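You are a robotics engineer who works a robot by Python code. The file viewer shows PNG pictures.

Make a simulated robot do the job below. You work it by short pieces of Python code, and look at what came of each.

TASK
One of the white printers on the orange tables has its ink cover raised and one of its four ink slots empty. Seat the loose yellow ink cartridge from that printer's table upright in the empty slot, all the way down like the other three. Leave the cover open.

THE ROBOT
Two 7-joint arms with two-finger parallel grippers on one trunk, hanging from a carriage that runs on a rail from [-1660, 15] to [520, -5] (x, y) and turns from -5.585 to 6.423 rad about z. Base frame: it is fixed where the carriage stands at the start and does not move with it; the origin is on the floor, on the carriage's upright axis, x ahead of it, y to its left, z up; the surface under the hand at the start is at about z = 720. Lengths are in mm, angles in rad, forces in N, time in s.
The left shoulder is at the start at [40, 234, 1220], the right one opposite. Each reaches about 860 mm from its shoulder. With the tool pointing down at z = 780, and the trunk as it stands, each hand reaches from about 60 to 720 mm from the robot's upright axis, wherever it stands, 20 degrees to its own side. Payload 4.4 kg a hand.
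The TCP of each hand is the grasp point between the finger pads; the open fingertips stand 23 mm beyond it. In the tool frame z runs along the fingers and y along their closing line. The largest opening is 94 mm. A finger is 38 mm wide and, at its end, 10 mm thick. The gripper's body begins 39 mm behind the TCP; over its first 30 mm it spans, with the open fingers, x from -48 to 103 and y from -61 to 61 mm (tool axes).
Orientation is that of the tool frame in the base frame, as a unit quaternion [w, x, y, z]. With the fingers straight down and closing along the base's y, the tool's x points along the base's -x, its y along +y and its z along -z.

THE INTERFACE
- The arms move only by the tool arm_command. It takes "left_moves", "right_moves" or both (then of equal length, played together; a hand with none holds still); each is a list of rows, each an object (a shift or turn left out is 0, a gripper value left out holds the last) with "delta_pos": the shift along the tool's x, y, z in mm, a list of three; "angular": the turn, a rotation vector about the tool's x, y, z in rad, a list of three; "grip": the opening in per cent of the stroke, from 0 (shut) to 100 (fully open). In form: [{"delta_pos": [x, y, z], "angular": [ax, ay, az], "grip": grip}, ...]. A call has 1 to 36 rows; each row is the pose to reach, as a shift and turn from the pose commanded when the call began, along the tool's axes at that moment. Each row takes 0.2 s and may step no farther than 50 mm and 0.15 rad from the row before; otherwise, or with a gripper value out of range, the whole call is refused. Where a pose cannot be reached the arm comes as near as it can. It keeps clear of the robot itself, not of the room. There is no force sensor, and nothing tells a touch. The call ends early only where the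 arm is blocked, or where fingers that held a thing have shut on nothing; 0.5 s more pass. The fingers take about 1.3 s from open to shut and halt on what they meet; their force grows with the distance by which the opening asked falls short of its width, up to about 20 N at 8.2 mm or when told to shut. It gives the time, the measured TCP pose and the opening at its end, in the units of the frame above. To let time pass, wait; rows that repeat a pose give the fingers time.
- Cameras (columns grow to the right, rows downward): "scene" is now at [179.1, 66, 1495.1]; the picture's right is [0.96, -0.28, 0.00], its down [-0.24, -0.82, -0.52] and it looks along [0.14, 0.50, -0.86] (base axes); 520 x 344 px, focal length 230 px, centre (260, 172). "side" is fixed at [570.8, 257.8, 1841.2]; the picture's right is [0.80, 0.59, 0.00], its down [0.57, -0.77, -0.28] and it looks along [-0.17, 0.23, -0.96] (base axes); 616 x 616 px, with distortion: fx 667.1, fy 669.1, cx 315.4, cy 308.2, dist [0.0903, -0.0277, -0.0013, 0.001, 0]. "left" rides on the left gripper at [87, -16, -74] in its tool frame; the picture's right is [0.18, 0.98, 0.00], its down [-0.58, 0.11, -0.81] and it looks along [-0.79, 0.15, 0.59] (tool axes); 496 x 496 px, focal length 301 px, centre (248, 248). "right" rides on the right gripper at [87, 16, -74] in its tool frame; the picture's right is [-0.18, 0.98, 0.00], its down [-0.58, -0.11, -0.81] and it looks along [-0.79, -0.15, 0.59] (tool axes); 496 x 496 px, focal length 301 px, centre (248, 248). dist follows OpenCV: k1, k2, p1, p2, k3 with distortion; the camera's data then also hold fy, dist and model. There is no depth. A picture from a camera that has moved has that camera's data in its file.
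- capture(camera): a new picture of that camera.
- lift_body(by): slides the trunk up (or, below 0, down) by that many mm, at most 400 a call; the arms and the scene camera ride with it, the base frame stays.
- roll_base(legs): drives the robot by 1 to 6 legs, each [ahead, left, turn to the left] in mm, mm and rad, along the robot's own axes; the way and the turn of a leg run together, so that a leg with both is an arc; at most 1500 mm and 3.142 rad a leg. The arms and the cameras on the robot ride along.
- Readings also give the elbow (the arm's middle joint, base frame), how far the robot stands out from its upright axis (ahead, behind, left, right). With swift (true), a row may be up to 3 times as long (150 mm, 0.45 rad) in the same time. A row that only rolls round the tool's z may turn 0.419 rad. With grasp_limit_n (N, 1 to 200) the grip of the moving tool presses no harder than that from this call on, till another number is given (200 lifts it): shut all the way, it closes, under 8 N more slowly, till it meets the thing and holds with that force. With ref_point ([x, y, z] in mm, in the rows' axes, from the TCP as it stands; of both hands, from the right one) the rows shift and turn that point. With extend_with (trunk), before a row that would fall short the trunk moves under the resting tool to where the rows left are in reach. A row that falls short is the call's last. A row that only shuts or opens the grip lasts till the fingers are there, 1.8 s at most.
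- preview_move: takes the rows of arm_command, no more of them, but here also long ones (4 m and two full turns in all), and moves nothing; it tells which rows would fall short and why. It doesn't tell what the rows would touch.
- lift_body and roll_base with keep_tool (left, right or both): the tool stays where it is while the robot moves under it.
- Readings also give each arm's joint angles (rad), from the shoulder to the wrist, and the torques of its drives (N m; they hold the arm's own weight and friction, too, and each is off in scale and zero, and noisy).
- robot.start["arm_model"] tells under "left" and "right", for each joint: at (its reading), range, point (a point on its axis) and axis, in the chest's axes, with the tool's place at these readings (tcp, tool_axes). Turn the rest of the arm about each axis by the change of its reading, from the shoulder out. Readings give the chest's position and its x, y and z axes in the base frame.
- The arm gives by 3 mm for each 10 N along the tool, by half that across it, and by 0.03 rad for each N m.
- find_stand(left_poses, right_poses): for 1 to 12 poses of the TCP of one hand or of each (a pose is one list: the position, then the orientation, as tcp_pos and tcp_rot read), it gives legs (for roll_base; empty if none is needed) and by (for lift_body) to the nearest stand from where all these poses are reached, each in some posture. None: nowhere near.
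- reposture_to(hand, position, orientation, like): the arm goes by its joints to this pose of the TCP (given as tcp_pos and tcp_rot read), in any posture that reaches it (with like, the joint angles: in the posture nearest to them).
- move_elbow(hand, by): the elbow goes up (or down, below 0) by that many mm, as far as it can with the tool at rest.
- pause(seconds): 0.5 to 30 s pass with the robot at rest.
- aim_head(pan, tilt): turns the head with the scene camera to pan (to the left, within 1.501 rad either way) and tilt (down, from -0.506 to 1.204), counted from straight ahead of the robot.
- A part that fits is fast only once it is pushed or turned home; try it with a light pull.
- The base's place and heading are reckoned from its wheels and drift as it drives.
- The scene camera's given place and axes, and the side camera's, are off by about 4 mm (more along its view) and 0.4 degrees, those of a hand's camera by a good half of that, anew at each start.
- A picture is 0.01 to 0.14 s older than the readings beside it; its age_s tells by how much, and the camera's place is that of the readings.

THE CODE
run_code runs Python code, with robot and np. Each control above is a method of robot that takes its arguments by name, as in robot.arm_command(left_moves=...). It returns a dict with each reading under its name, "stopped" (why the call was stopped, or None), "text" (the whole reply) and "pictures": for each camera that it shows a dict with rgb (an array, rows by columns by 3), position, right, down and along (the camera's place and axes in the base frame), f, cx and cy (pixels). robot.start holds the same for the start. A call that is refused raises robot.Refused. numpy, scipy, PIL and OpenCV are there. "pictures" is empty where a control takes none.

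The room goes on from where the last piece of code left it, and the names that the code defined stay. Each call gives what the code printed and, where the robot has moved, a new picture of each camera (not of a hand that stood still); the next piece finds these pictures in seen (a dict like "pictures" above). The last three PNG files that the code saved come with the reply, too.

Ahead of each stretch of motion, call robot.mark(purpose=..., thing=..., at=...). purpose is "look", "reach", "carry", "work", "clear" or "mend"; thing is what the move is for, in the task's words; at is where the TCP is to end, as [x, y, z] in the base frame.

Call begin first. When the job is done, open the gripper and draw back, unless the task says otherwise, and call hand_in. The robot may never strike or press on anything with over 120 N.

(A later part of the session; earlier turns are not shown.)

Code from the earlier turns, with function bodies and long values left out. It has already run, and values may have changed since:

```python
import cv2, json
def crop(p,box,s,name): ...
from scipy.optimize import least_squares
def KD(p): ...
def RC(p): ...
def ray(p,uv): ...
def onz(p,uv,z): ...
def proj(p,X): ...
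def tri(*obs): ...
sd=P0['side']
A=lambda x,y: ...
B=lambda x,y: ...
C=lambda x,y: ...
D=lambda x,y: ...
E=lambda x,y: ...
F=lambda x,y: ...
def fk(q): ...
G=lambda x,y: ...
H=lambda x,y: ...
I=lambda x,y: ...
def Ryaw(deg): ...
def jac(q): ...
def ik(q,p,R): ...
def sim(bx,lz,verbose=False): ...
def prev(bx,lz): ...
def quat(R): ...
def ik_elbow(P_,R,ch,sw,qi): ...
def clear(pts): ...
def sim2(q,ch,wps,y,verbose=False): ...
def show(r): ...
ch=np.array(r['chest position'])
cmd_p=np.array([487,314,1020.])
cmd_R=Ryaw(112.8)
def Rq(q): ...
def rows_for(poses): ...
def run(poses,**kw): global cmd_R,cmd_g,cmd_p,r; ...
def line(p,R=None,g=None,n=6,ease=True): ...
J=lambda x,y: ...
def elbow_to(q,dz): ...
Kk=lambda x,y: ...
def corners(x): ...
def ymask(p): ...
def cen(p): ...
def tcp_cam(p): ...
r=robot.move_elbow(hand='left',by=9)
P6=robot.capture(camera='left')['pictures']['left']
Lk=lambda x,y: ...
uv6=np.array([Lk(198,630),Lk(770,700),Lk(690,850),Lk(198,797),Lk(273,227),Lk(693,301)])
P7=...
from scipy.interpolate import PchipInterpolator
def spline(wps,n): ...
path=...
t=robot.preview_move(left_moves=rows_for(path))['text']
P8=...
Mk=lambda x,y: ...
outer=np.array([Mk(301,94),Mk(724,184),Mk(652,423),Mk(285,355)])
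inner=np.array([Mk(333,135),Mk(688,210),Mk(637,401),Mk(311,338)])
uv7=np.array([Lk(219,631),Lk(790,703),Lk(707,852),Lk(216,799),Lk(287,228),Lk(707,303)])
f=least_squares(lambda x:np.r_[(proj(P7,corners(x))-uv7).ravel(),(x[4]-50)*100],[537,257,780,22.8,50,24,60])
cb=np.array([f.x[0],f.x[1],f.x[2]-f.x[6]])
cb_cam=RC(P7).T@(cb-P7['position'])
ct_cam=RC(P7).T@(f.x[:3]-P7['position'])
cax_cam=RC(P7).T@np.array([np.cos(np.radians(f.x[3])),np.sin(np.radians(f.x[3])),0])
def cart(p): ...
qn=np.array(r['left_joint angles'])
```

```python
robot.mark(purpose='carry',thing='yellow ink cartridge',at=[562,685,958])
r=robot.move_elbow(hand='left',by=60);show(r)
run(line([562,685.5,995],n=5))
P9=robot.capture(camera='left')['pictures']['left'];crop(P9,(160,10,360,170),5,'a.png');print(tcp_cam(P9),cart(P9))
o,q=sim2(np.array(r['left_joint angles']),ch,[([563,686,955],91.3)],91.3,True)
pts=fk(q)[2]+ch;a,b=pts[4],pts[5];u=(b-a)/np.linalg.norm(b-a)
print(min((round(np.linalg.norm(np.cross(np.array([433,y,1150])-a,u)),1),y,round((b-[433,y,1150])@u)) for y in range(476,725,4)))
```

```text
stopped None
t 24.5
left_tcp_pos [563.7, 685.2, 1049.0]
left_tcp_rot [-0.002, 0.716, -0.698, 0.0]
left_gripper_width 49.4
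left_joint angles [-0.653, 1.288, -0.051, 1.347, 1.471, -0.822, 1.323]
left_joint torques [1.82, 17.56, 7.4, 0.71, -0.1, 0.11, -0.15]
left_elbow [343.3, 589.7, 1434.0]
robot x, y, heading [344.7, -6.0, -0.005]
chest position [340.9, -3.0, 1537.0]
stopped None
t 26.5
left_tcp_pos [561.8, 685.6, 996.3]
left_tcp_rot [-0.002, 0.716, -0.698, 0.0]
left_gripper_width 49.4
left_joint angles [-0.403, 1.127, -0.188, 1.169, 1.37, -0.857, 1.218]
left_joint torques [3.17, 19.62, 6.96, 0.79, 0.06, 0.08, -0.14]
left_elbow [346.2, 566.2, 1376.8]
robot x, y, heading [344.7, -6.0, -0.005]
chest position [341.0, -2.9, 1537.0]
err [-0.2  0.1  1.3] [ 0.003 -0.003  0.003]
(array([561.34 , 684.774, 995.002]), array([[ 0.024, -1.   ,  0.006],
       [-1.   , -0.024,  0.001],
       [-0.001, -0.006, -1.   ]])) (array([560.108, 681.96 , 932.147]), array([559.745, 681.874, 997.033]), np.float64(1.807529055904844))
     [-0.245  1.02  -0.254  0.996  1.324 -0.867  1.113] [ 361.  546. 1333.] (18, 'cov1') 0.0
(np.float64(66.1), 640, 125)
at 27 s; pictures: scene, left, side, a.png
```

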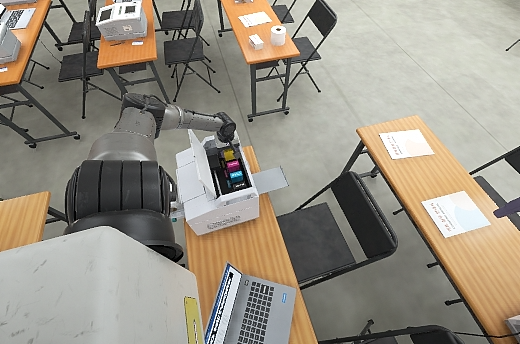

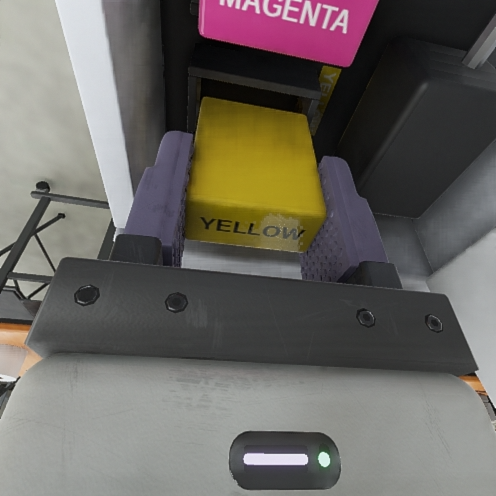

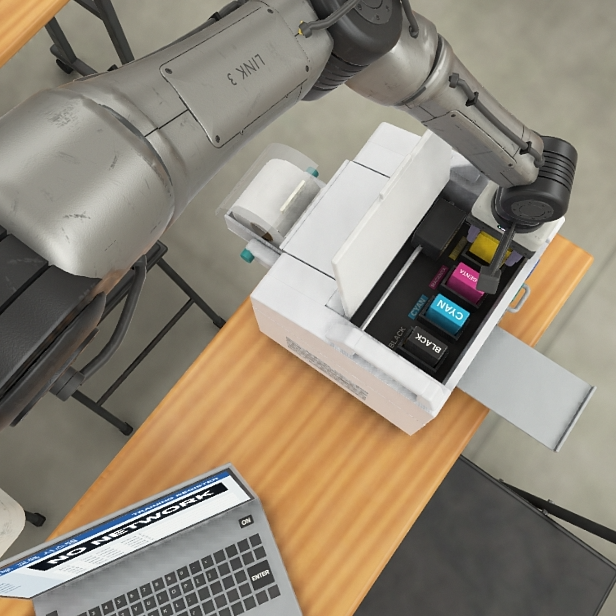

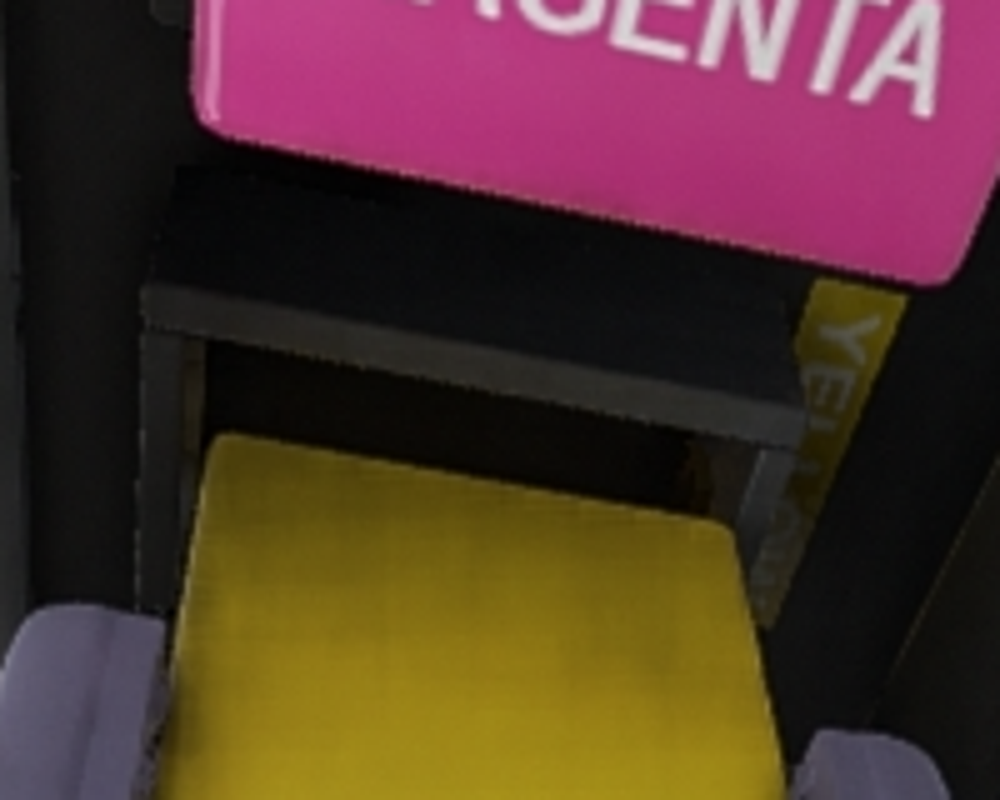

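```python
Nk=lambda x,y:(160+x/5,10+y/5)
pts9=[Nk(145,280),Nk(810,411),Nk(186,334),Nk(757,445)]
for z in (919,922,925):
    X=np.array([onz(P9,u,z) for u in pts9]);print(z,(X[0]+X[1])/2,np.linalg.norm(X[0]-X[1]),(X[2]+X[3])/2,np.linalg.norm(X[2]-X[3]))
print(tri((P8,outer[0]),(P9,pts9[0])),tri((P8,outer[1]),(P9,pts9[1])))
for z in (955,958,961):
    X=np.array([onz(P9,u,z) for u in [Nk(190,130),Nk(955,293)]]);print('mag',z,X.mean(0),np.linalg.norm(X[0]-X[1]))
for z in (890,895,900): print('foot',onz(P9,Nk(179,168),z),onz(P9,pts9[0],922))
imgs=[robot.capture(camera='left')['pictures']['left']['rgb'].astype(float) for _ in range(3)]
m=np.mean(imgs,0);g=(np.clip(m/110,0,1)**0.8*255).astype(np.uint8)
crop({'rgb':g},(175,35,345,155),6,'a.png')
crop(seen['side'],(440,210,530,300),11,'b.png')
```

```text
919 [560.818 664.207 919.   ] 64.9482763486054 [560.702 668.351 919.   ] 57.03044558130638
922 [561.181 662.885 922.   ] 63.649310821633335 [561.068 666.946 922.   ] 55.88983666968023
925 [561.545 661.562 925.   ] 62.35034529466114 [561.434 665.541 925.   ] 54.74922775805419
(array([593.413, 664.322, 920.474]), [0.3, 0.3]) (array([532.467, 659.047, 929.686]), [0.6, 0.6])
mag 955 [560.652 638.484 955.   ] 53.643361464564826
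mag 958 [561.135 637.421 958.   ] 52.231694057602674
mag 961 [561.618 636.359 961.   ] 50.82002665064039
foot [593.15  666.293 890.   ] [592.995 663.734 922.   ]
foot [592.755 664.388 895.   ] [592.995 663.734 922.   ]
foot [592.36  662.483 900.   ] [592.995 663.734 922.   ]
at 27 s; pictures: a.png, b.png
```

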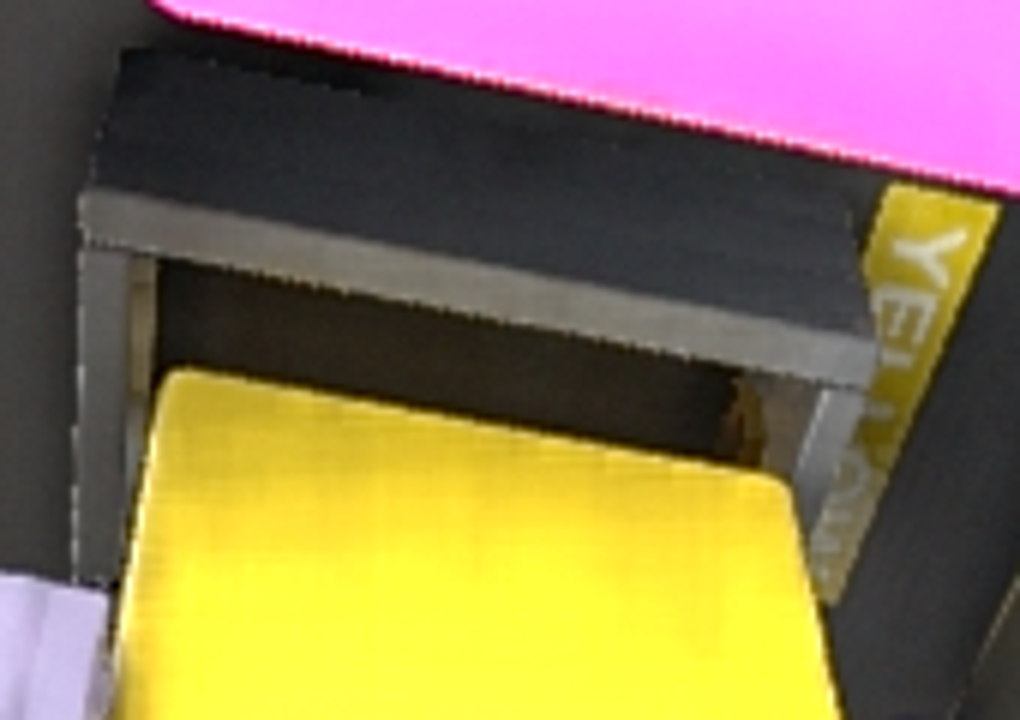

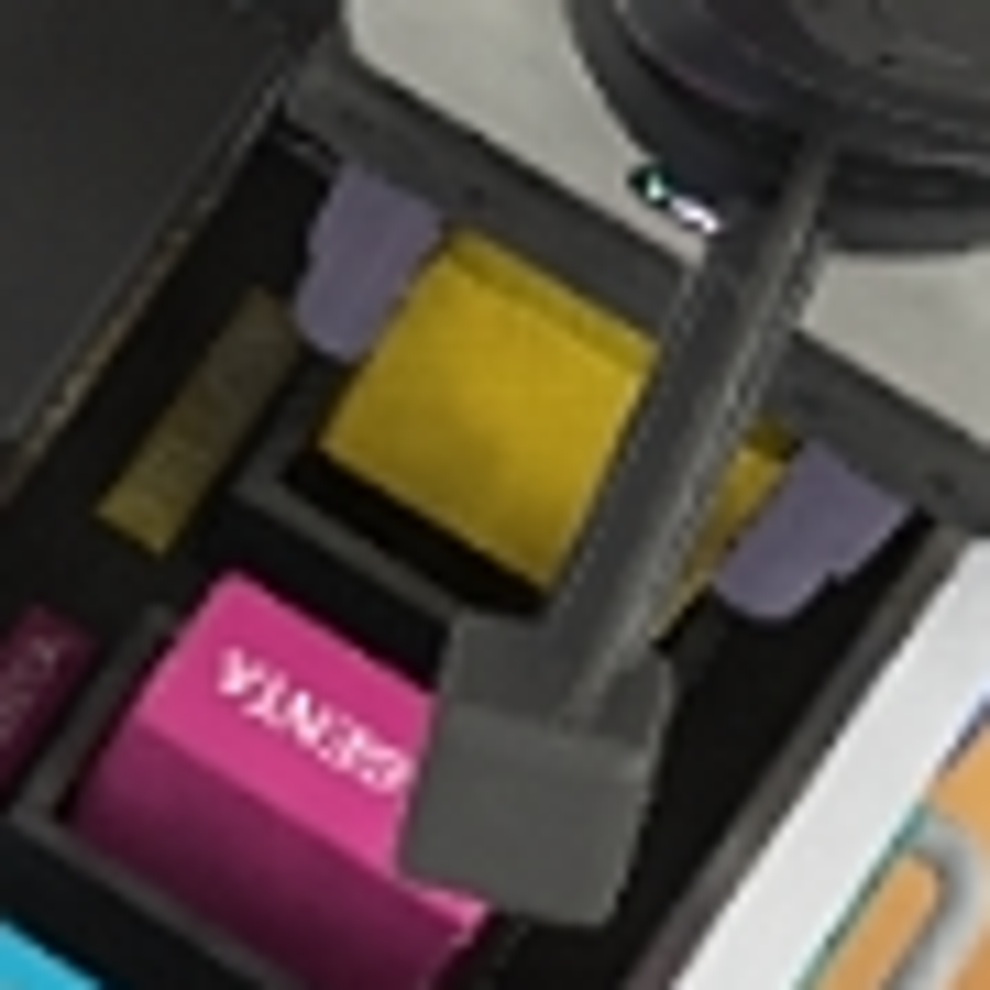

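```python
robot.mark(purpose='carry',thing='yellow ink cartridge',at=[563,684.5,961])
run([(np.array([562.8,684.5,z]),cmd_R,None) for z in (993,990,986,982,977,972,967,963,961)])
P10=robot.capture(camera='left')['pictures']['left'];crop(P10,(130,20,380,270),4,'a.png');print(tcp_cam(P10)[0],cart(P10))
crop(robot.capture(camera='side')['pictures']['side'],(420,190,560,330),7,'b.png')
```

```text
stopped None
t 28.7
left_tcp_pos [563.5, 684.6, 961.2]
left_tcp_rot [-0.002, 0.716, -0.698, 0.0]
left_gripper_width 49.4
left_joint angles [-0.279, 1.035, -0.239, 1.033, 1.326, -0.859, 1.138]
left_joint torques [3.12, 20.18, 6.01, 1.68, -0.01, 0.12, -0.17]
left_elbow [355.7, 548.8, 1338.4]
robot x, y, heading [344.7, -6.0, -0.005]
chest position [341.0, -3.0, 1537.0]
err [0.7 0.1 0.2] [ 0.003 -0.003  0.003]
[562.033 683.235 961.358] (array([560.748, 680.386, 898.506]), array([560.438, 680.338, 963.392]), np.float64(1.7788628642196291))
at 29 s; pictures: scene, left, side, a.png, b.png
```

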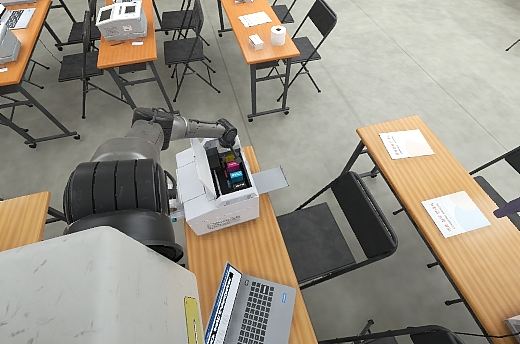

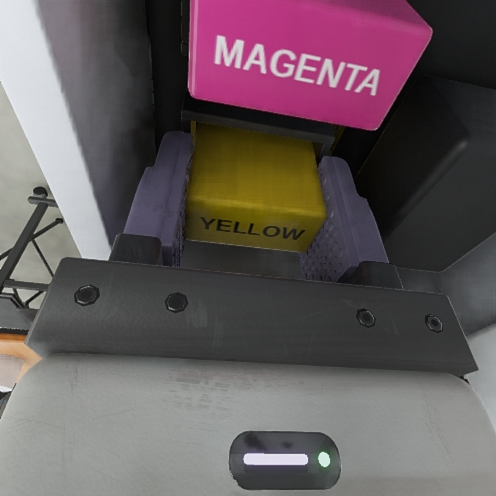

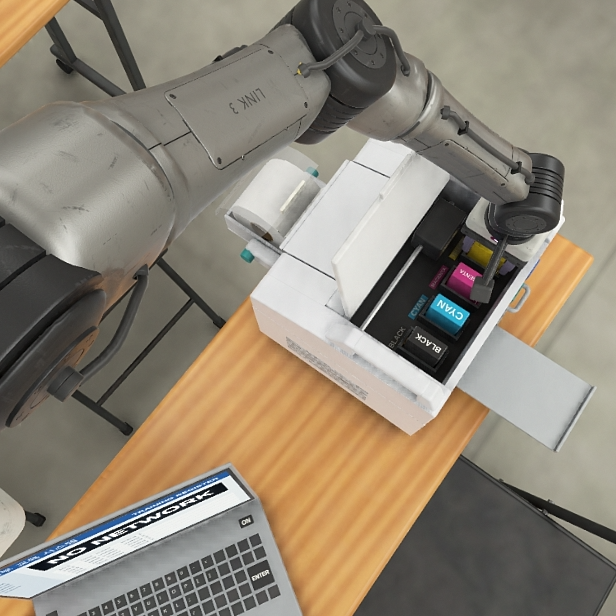

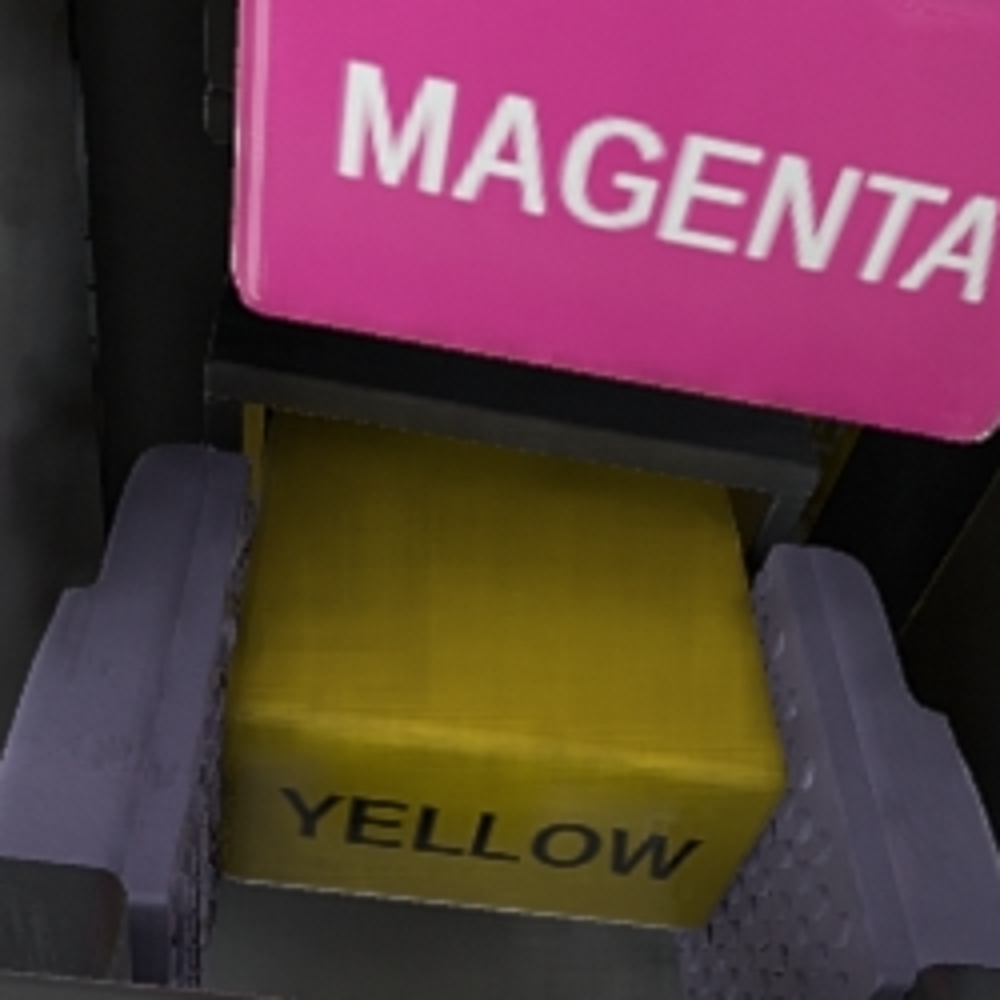

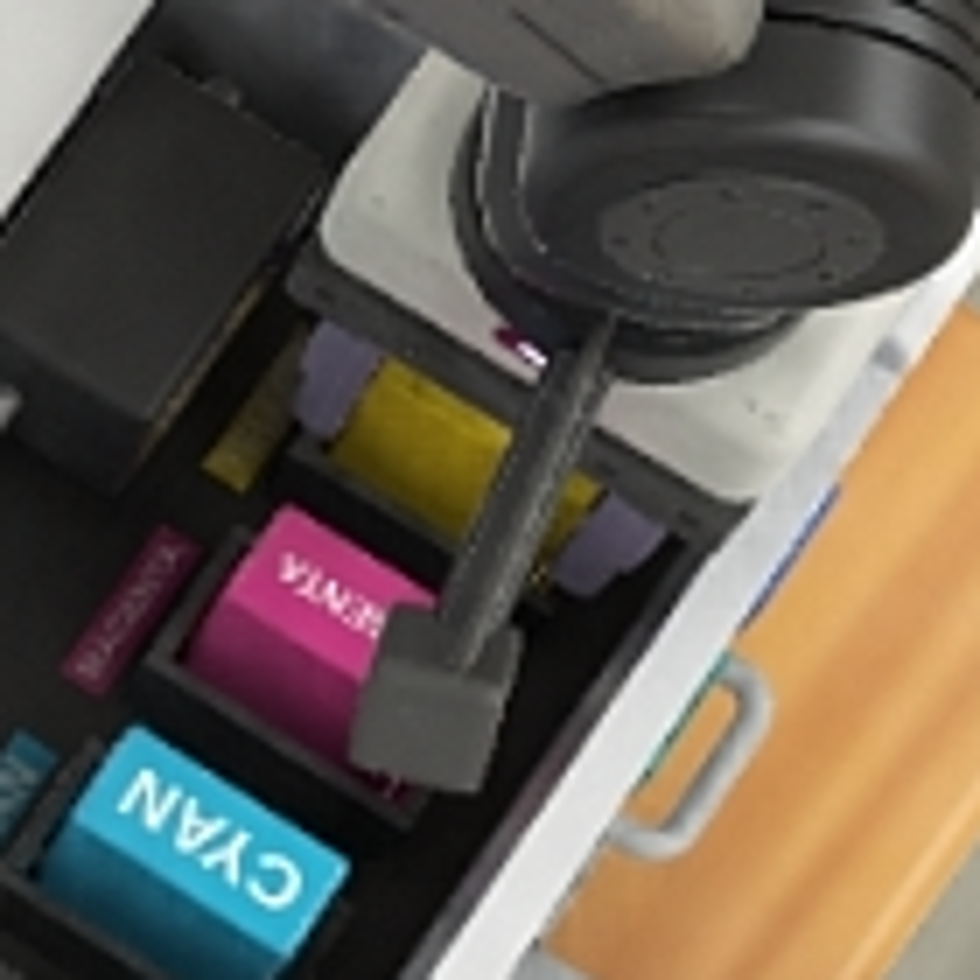

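```python
def magz(p,a,b):
    out=[]
    for z in np.arange(955,968,0.1):
        out.append((abs(np.linalg.norm(onz(p,a,z)-onz(p,b,z))-50),z))
    z=min(out)[1];return z,(onz(p,a,z)+onz(p,b,z))/2
print(magz(P10,(187.3,97.3),(376.5,131.5)))
robot.mark(purpose='work',thing='yellow ink cartridge',at=[563,684.5,956])
run([(np.array([562.8,684.5,z]),cmd_R,None) for z in (959,957,955.5,954)])
P11=robot.capture(camera='left')['pictures']['left'];crop(P11,(130,20,380,270),4,'a.png');print(tcp_cam(P11)[0],cart(P11))
def shift(pa,pb,box):
    x0,y0,x1,y1=box
    a=cv2.cvtColor(pa['rgb'],cv2.COLOR_RGB2GRAY).astype(np.float32);b=cv2.cvtColor(pb['rgb'],cv2.COLOR_RGB2GRAY).astype(np.float32)
    a=cv2.resize(a,None,fx=5,fy=5,interpolation=cv2.INTER_CUBIC);b=cv2.resize(b,None,fx=5,fy=5,interpolation=cv2.INTER_CUBIC)
    m=25;res=cv2.matchTemplate(b[(y0-m)*5:(y1+m)*5,(x0-m)*5:(x1+m)*5],a[y0*5:y1*5,x0*5:x1*5],cv2.TM_CCOEFF_NORMED)
    _,v,_,l=cv2.minMaxLoc(res);return l[0]/5-m,l[1]/5-m,round(v,2)
print('yellow',shift(P10,P11,(197,214,308,243)),'mag',shift(P10,P11,(240,40,320,90)))
X=onz(P10,(280,65),961);print('px per mm',proj(P10,X+[0,0,1])-proj(P10,X));X=onz(P10,(252,228),963);print(proj(P10,X+[0,0,1])-proj(P10,X))
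```

```text
(np.float64(962.6000000000017), array([561.633, 635.597, 962.6  ]))
stopped None
t 29.7
left_tcp_pos [563.0, 687.1, 959.1]
left_tcp_rot [0.002, 0.716, -0.698, 0.001]
left_gripper_width 49.4
left_joint angles [-0.26, 1.028, -0.244, 1.012, 1.328, -0.873, 1.121]
left_joint torques [1.22, 16.34, 4.45, 0.64, -0.21, 0.73, -0.14]
left_elbow [359.0, 548.7, 1335.2]
robot x, y, heading [344.7, -6.0, -0.005]
chest position [341.1, -2.5, 1537.2]
err [0.2 2.6 5.1] [-0.004  0.001  0.003]
[565.    686.887 960.579] (array([563.377, 683.836, 897.741]), array([563.416, 683.996, 962.63 ]), np.float64(1.7972670184285426))
yellow (0.0, 0.0, 0.99) mag (8.0, -6.199999999999999, 0.96)
px per mm [[0.262 1.972]]
[[0.011 2.066]]
at 30 s; pictures: scene, side, a.png
```

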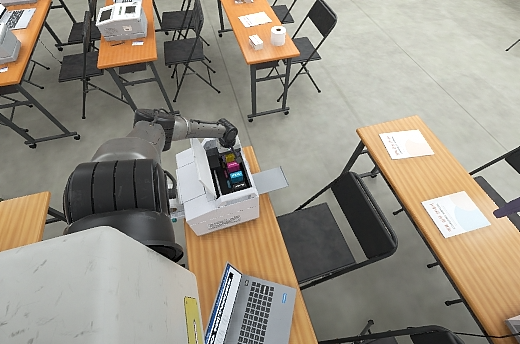

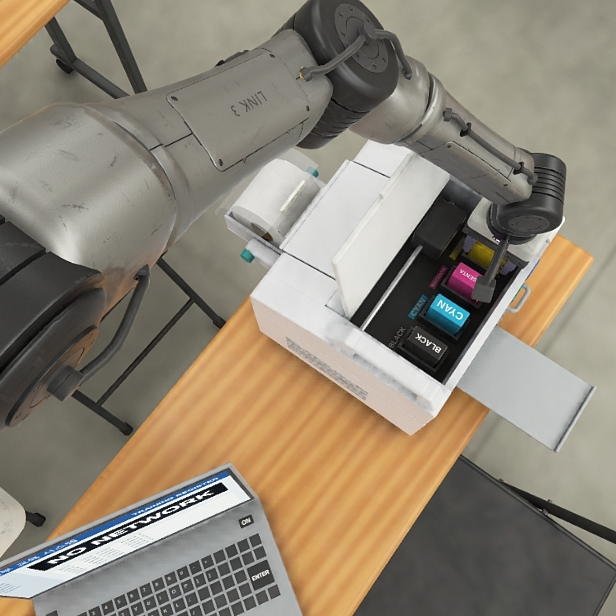

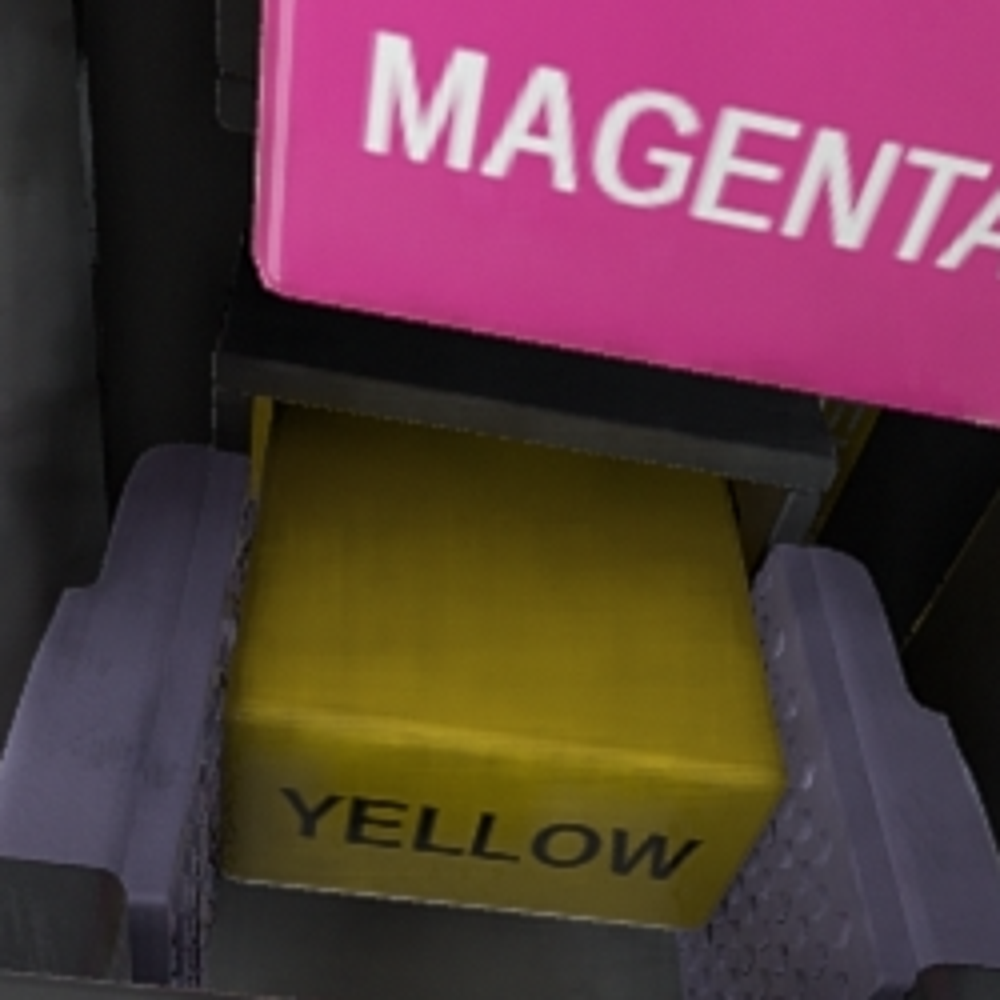

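```python
robot.mark(purpose='work',thing='yellow ink cartridge',at=[563,684.5,962.5])
run([(np.array([562.8,684.5,z]),cmd_R,None) for z in (957,960,962,963)])
P12=robot.capture(camera='left')['pictures']['left'];print(tcp_cam(P12)[0],cart(P12))
print('yellow',shift(P10,P12,(197,214,308,243)),'mag',shift(P10,P12,(240,40,320,90)))
crop(P11,(160,0,460,270),3.3,'a.png');crop(P12,(160,0,460,270),3.3,'b.png')
```

```text
stopped None
t 30.8
left_tcp_pos [563.3, 684.5, 963.6]
left_tcp_rot [-0.001, 0.716, -0.698, 0.0]
left_gripper_width 49.4
left_joint angles [-0.286, 1.042, -0.236, 1.042, 1.328, -0.864, 1.143]
left_joint torques [2.34, 21.15, 6.75, 1.45, 0.01, 0.15, -0.1]
left_elbow [355.6, 551.3, 1343.2]
robot x, y, heading [344.7, -6.0, -0.005]
chest position [341.0, -3.0, 1537.0]
err [0.5 0.  0.6] [ 0.001 -0.001  0.003]
[562.404 684.984 964.233] (array([560.984, 682.165, 901.379]), array([560.812, 682.085, 966.269]), np.float64(1.7603565848201002))
yellow (0.0, 0.0, 0.99) mag (-1.0, -5.600000000000001, 0.99)
at 31 s; pictures: scene, left, side, a.png, b.png
```

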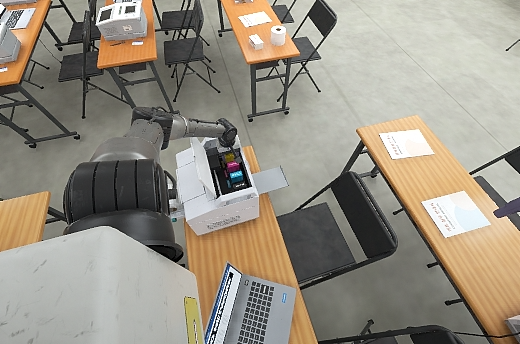

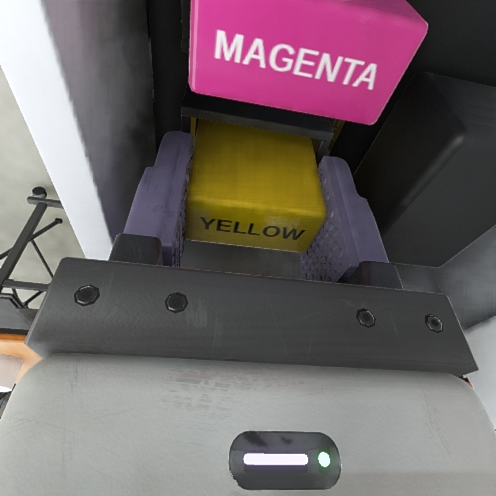

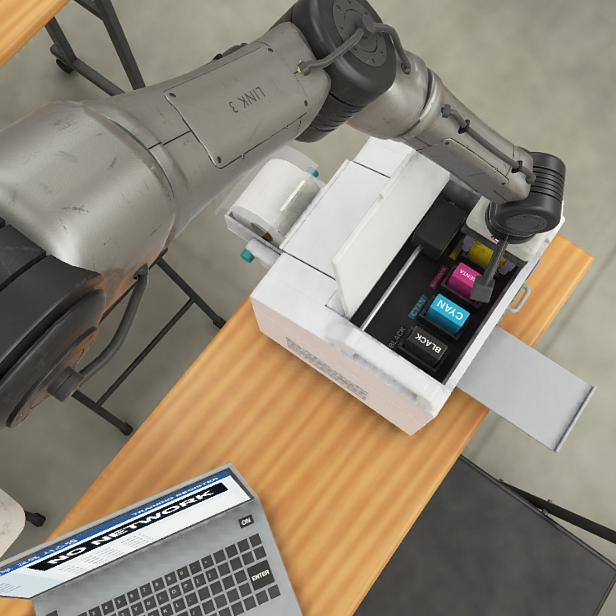

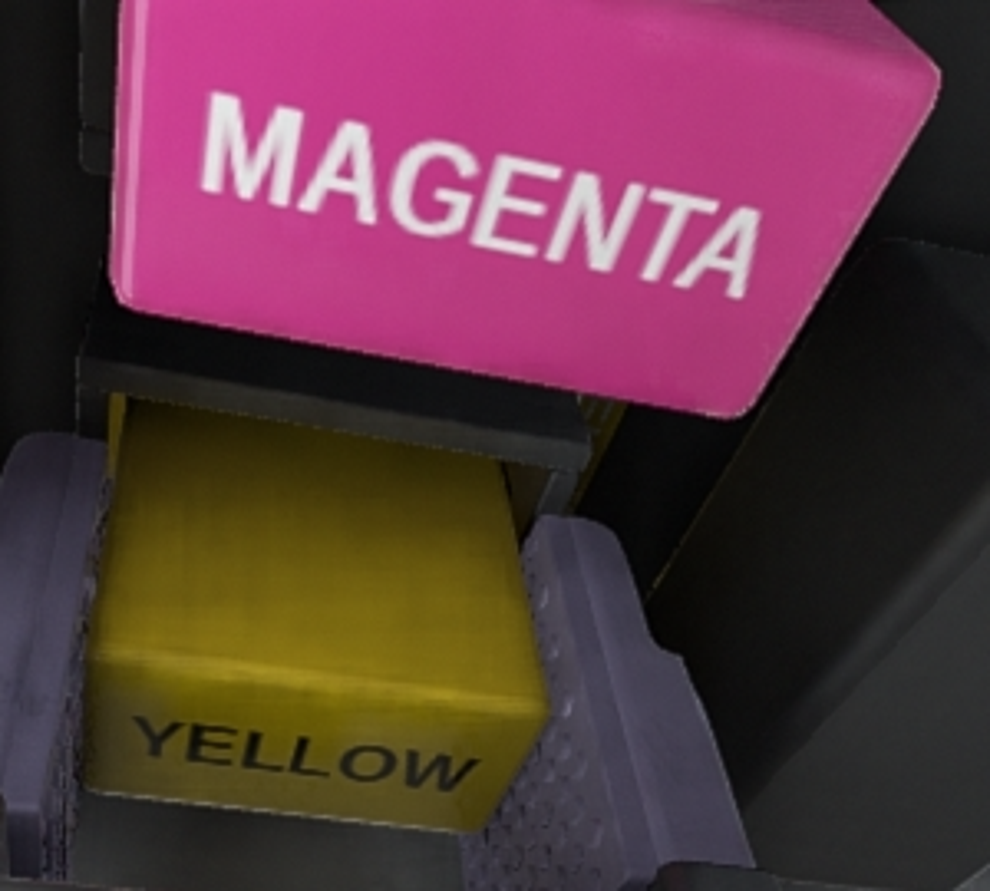

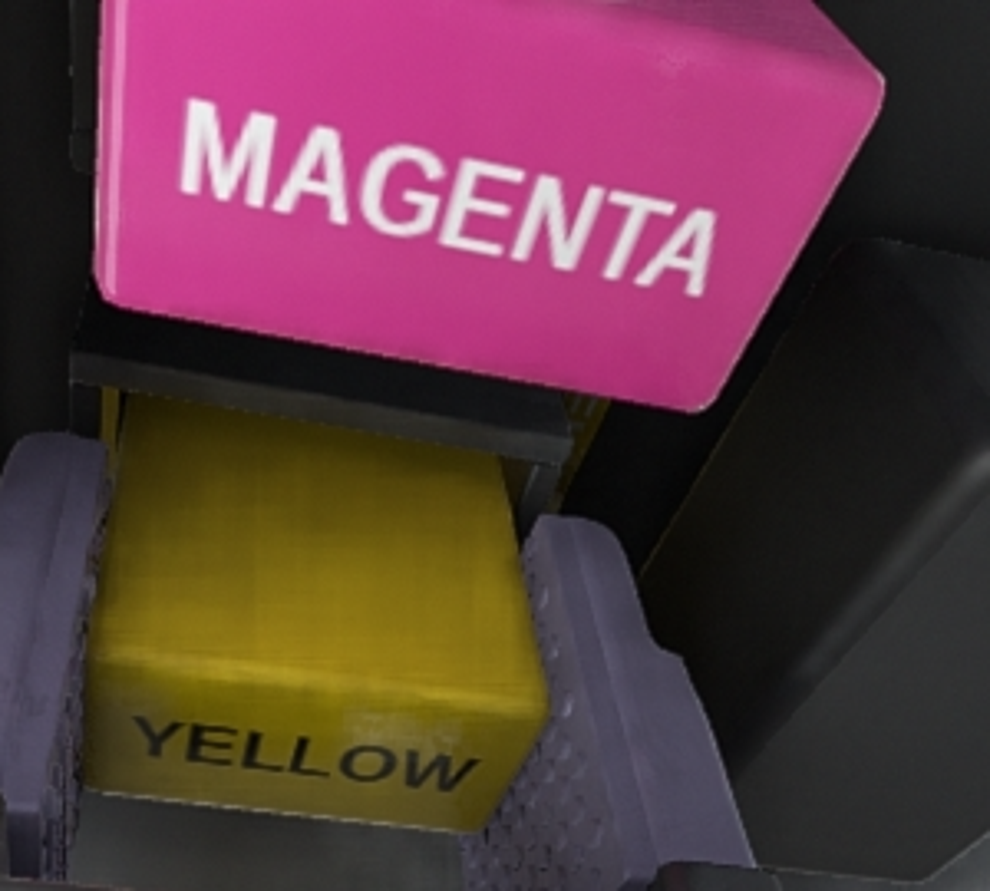

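```python
Ok=lambda x,y:(160+x/3.3,y/3.3)
print('pressed',magz(P11,Ok(107,303),Ok(746,422)),cart(P11)[1])
print('pulled',magz(P12,Ok(92,300),Ok(709,414)),cart(P12)[1])
for p,a,b in [(P11,Ok(77,354),Ok(592,443)),(P12,Ok(73,348),Ok(573,437))]:
    for z in (922,924,926):
        X=np.array([onz(p,a,z),onz(p,b,z)]);print(z,X.mean(0),np.linalg.norm(X[0]-X[1]))
```

```text
pressed (np.float64(963.1000000000018), array([563.37, 637.14, 963.1 ])) [563.416 683.996 962.63 ]
pulled (np.float64(963.3000000000019), array([562.114, 636.906, 963.3  ])) [560.812 682.085 966.269]
922 [562.321 664.828 922.   ] 64.31876431868554
924 [562.689 663.687 924.   ] 63.17836069601376
926 [563.058 662.547 926.   ] 62.0379570733421
922 [560.873 664.643 922.   ] 64.00290780813019
924 [561.206 663.501 924.   ] 62.90130870644122
926 [561.538 662.359 926.   ] 61.799709604752245
at 31 s; pictures: none, as the robot has not moved
```

```python
robot.mark(purpose='work',thing='yellow ink cartridge',at=[563,684.5,959])
run([(np.array(p),cmd_R,None) for p in [(562.8,684.5,960),(562.4,683.7,957),(561.9,682.7,954),(561.4,681.7,951),(561.1,681.1,949)]])
P13=robot.capture(camera='left')['pictures']['left'];print(tcp_cam(P13)[0],cart(P13))
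print('yellow',shift(P10,P13,(197,214,308,243)),'mag',shift(P10,P13,(240,40,320,90)))
crop(P13,(160,0,460,270),3.3,'a.png')
```

```text
stopped None
t 32.1
left_tcp_pos [563.3, 685.3, 958.8]
left_tcp_rot [-0.002, 0.716, -0.698, -0.001]
left_gripper_width 49.5
left_joint angles [-0.269, 1.025, -0.241, 1.021, 1.318, -0.86, 1.133]
left_joint torques [-0.67, 11.75, 2.08, 0.92, -0.06, 0.47, -0.13]
left_elbow [361.5, 550.0, 1336.9]
robot x, y, heading [344.7, -6.0, -0.005]
chest position [342.4, -1.0, 1538.6]
err [2.2 4.2 9.8] [ 0.004 -0.001  0.003]
[562.411 684.745 958.62 ] (array([560.963, 681.976, 895.764]), array([560.818, 681.847, 960.654]), np.float64(1.731583208175123))
yellow (0.0, 3.0, 0.97) mag (2.8000000000000007, 4.0, 0.97)
at 32 s; pictures: scene, left, side, a.png
```

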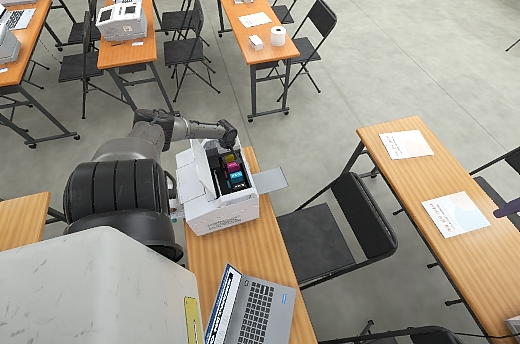

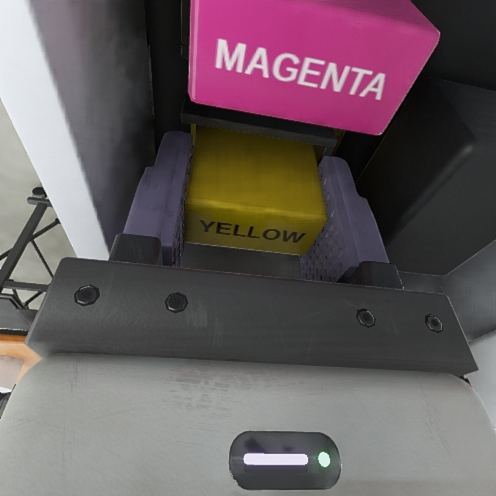

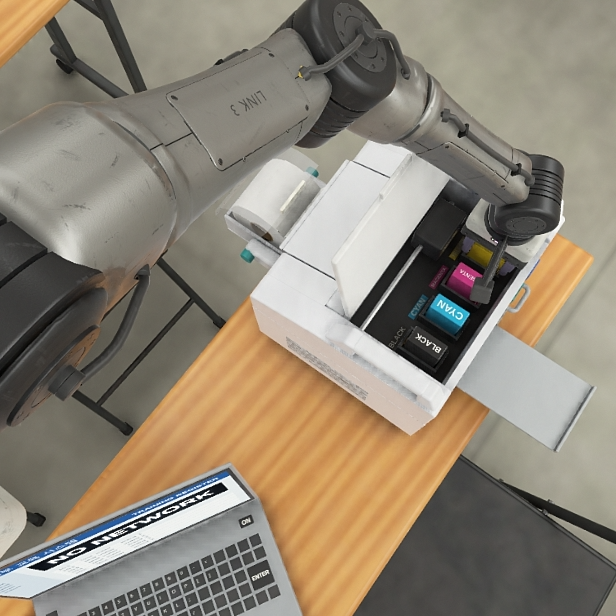

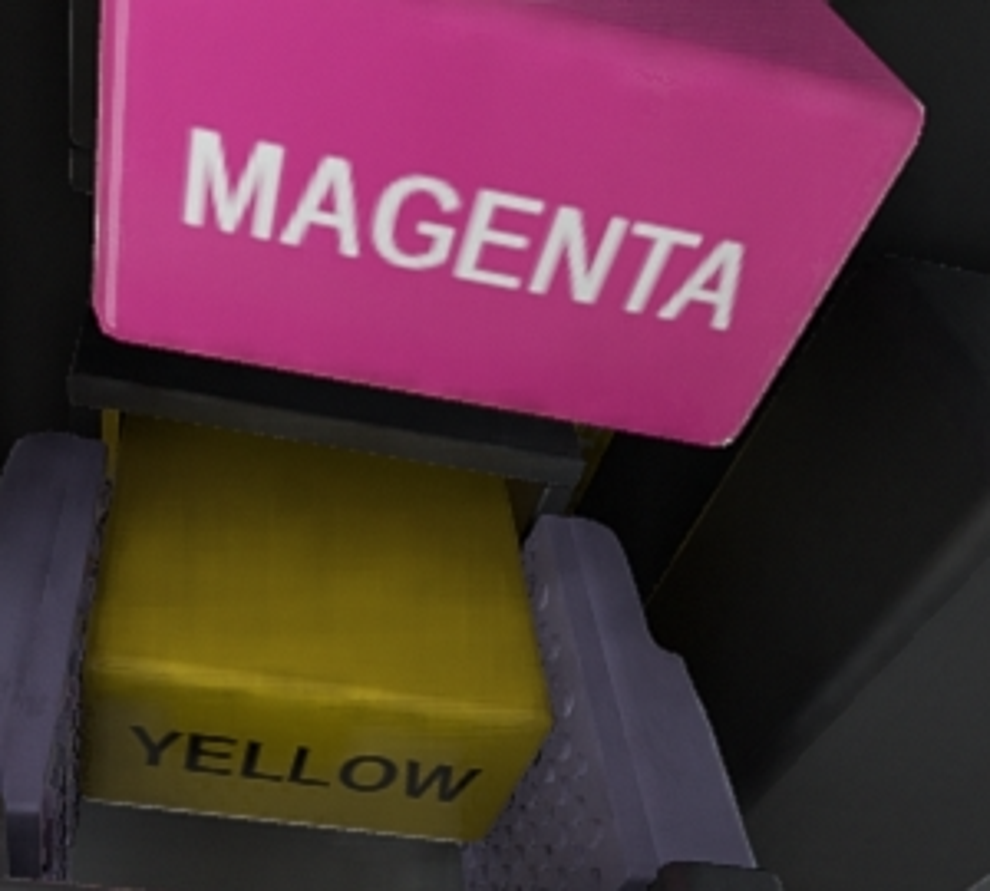

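```python
robot.mark(purpose='clear',thing='yellow ink cartridge',at=[565,684,1120])
pn=np.array([562.6,684.3,957.5])
run([(np.array([561.9,682.8,953.5]),cmd_R,None),(pn,cmd_R,None),(pn,cmd_R,63)])
if r['left_gripper_width']>55:
    run([(np.array([562.6+max(0,z-1000)*0.02,684.3,z]),cmd_R,g) for z,g in [(963,63),(974,63),(992,63),(1018,63),(1048,80),(1078,100),(1100,100),(1114,100),(1120,100)]])
P14=robot.capture(camera='left')['pictures']['left'];crop(P14,(130,0,380,150),4,'a.png')
s3=robot.capture(camera='side')['pictures']['side'];crop(s3,(400,215,540,375),6,'b.png')
d=np.abs(s3['rgb'].astype(float)*0.5+sd['rgb']*0.5).astype(np.uint8);crop({'rgb':d},(0,0,616,616),1.6,'c.png')
```

```text
stopped None
t 33.2
left_tcp_pos [562.5, 684.1, 959.0]
left_tcp_rot [-0.002, 0.716, -0.698, 0.0]
left_gripper_width 59.6
left_joint angles [-0.272, 1.026, -0.239, 1.021, 1.321, -0.859, 1.129]
left_joint torques [2.09, 20.99, 5.81, 1.53, 0.06, -0.03, -0.16]
left_elbow [357.0, 548.1, 1337.4]
robot x, y, heading [344.7, -6.0, -0.005]
chest position [343.8, -3.2, 1538.0]
err [-0.1 -0.2  1.5] [ 0.003 -0.003  0.003]
stopped None
t 35.6
left_tcp_pos [566.9, 683.7, 1118.3]
left_tcp_rot [0.0, 0.715, -0.699, 0.0]
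left_gripper_width 93.5
left_joint angles [-0.997, 1.23, 0.483, 1.517, 1.393, -1.03, 1.353]
left_joint torques [1.89, 11.82, 8.05, 1.1, 0.07, 0.21, -0.11]
left_elbow [305.6, 587.7, 1452.5]
robot x, y, heading [344.7, -6.0, -0.005]
chest position [343.8, -3.2, 1538.1]
err [ 1.9 -0.6 -1.7] [ 0.  0. -0.]
at 36 s; pictures: scene, left, side, a.png, b.png, c.png
```

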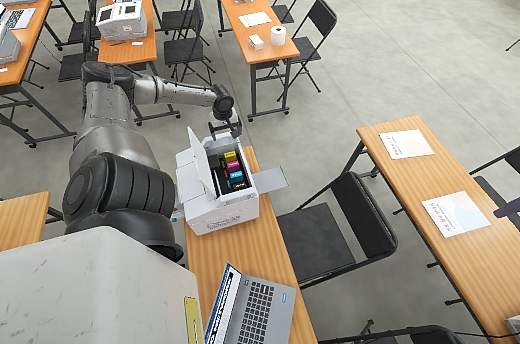

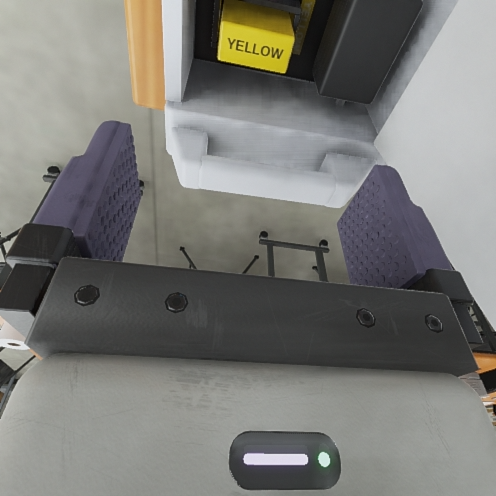

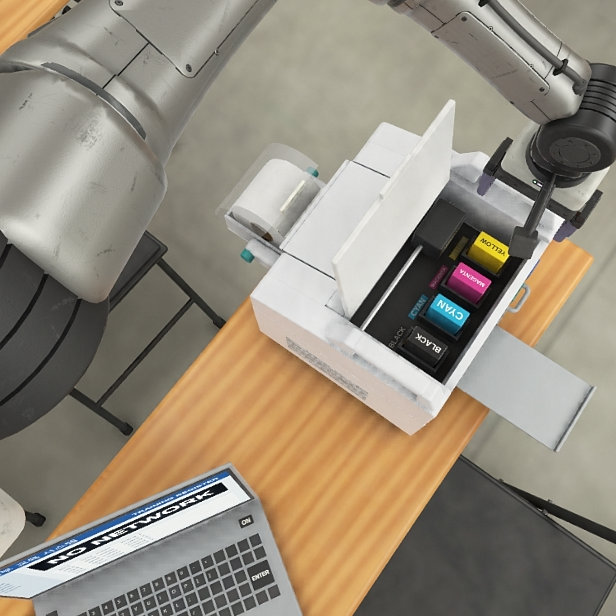

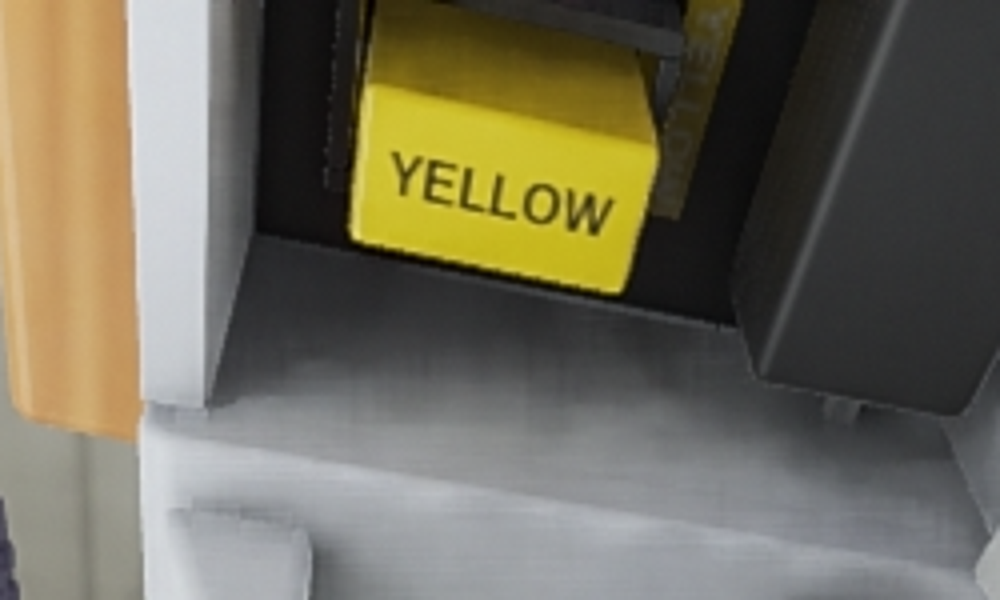

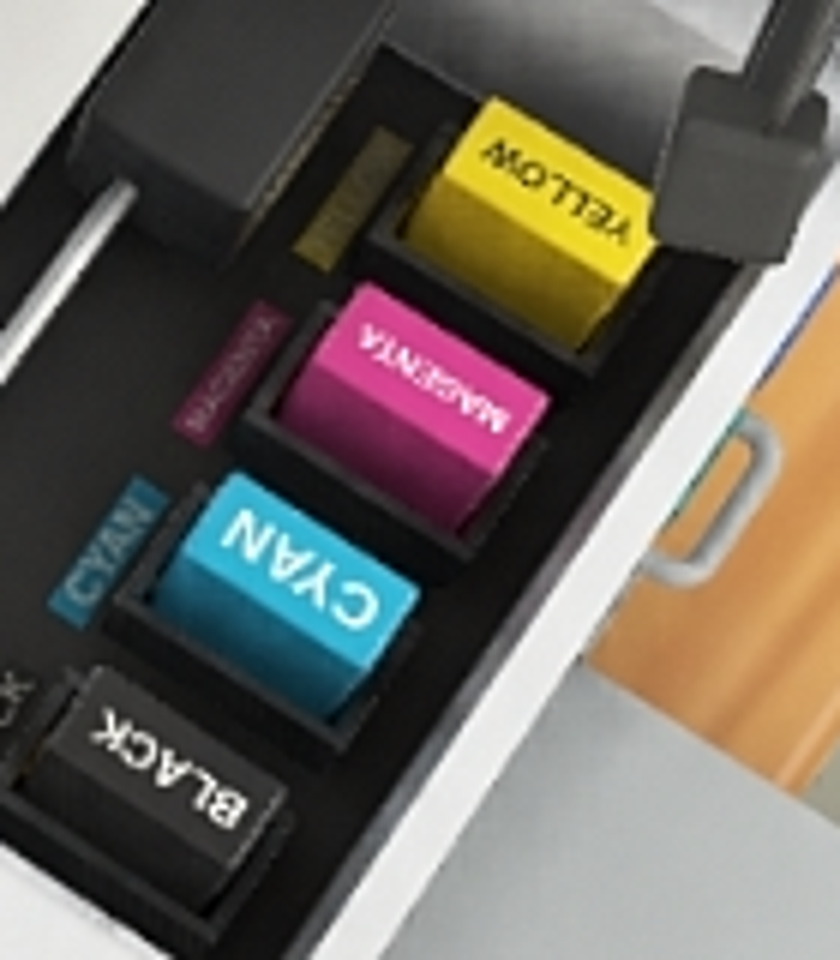

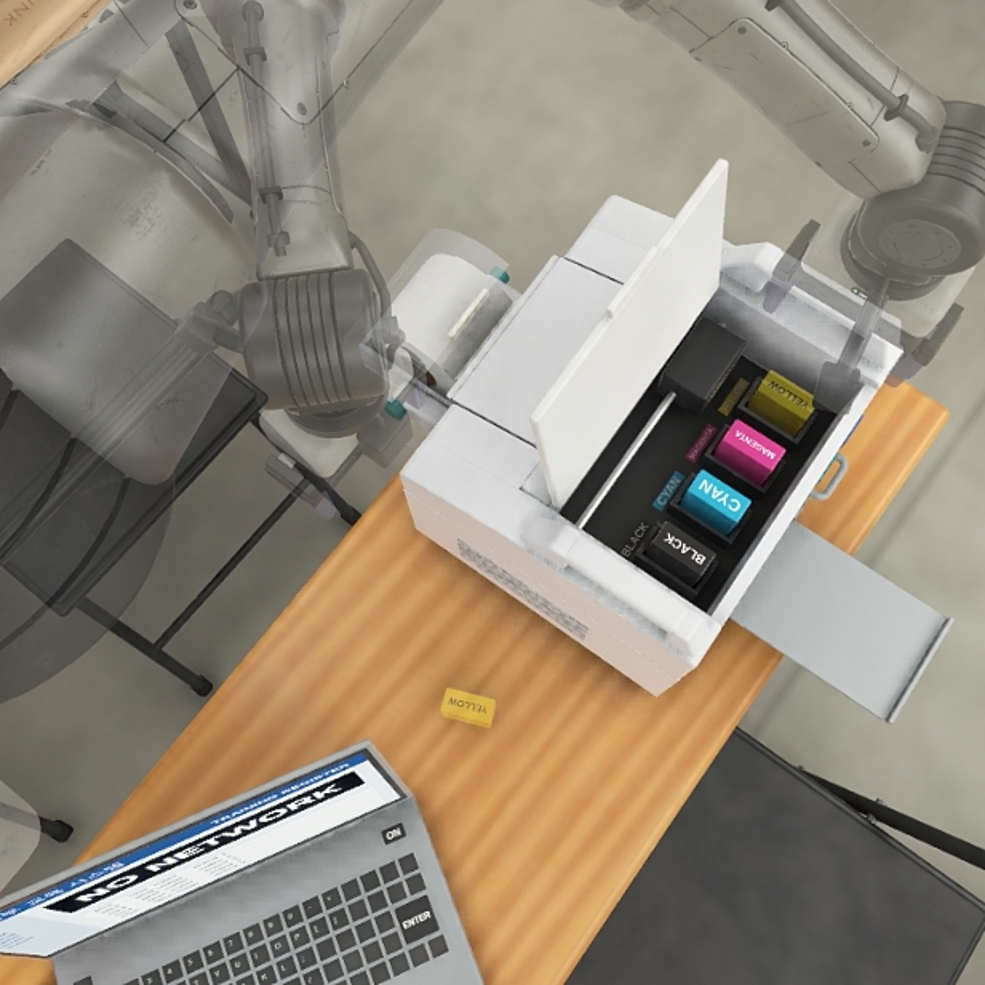

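Request:
hand_in()

```text
Handed in.
```

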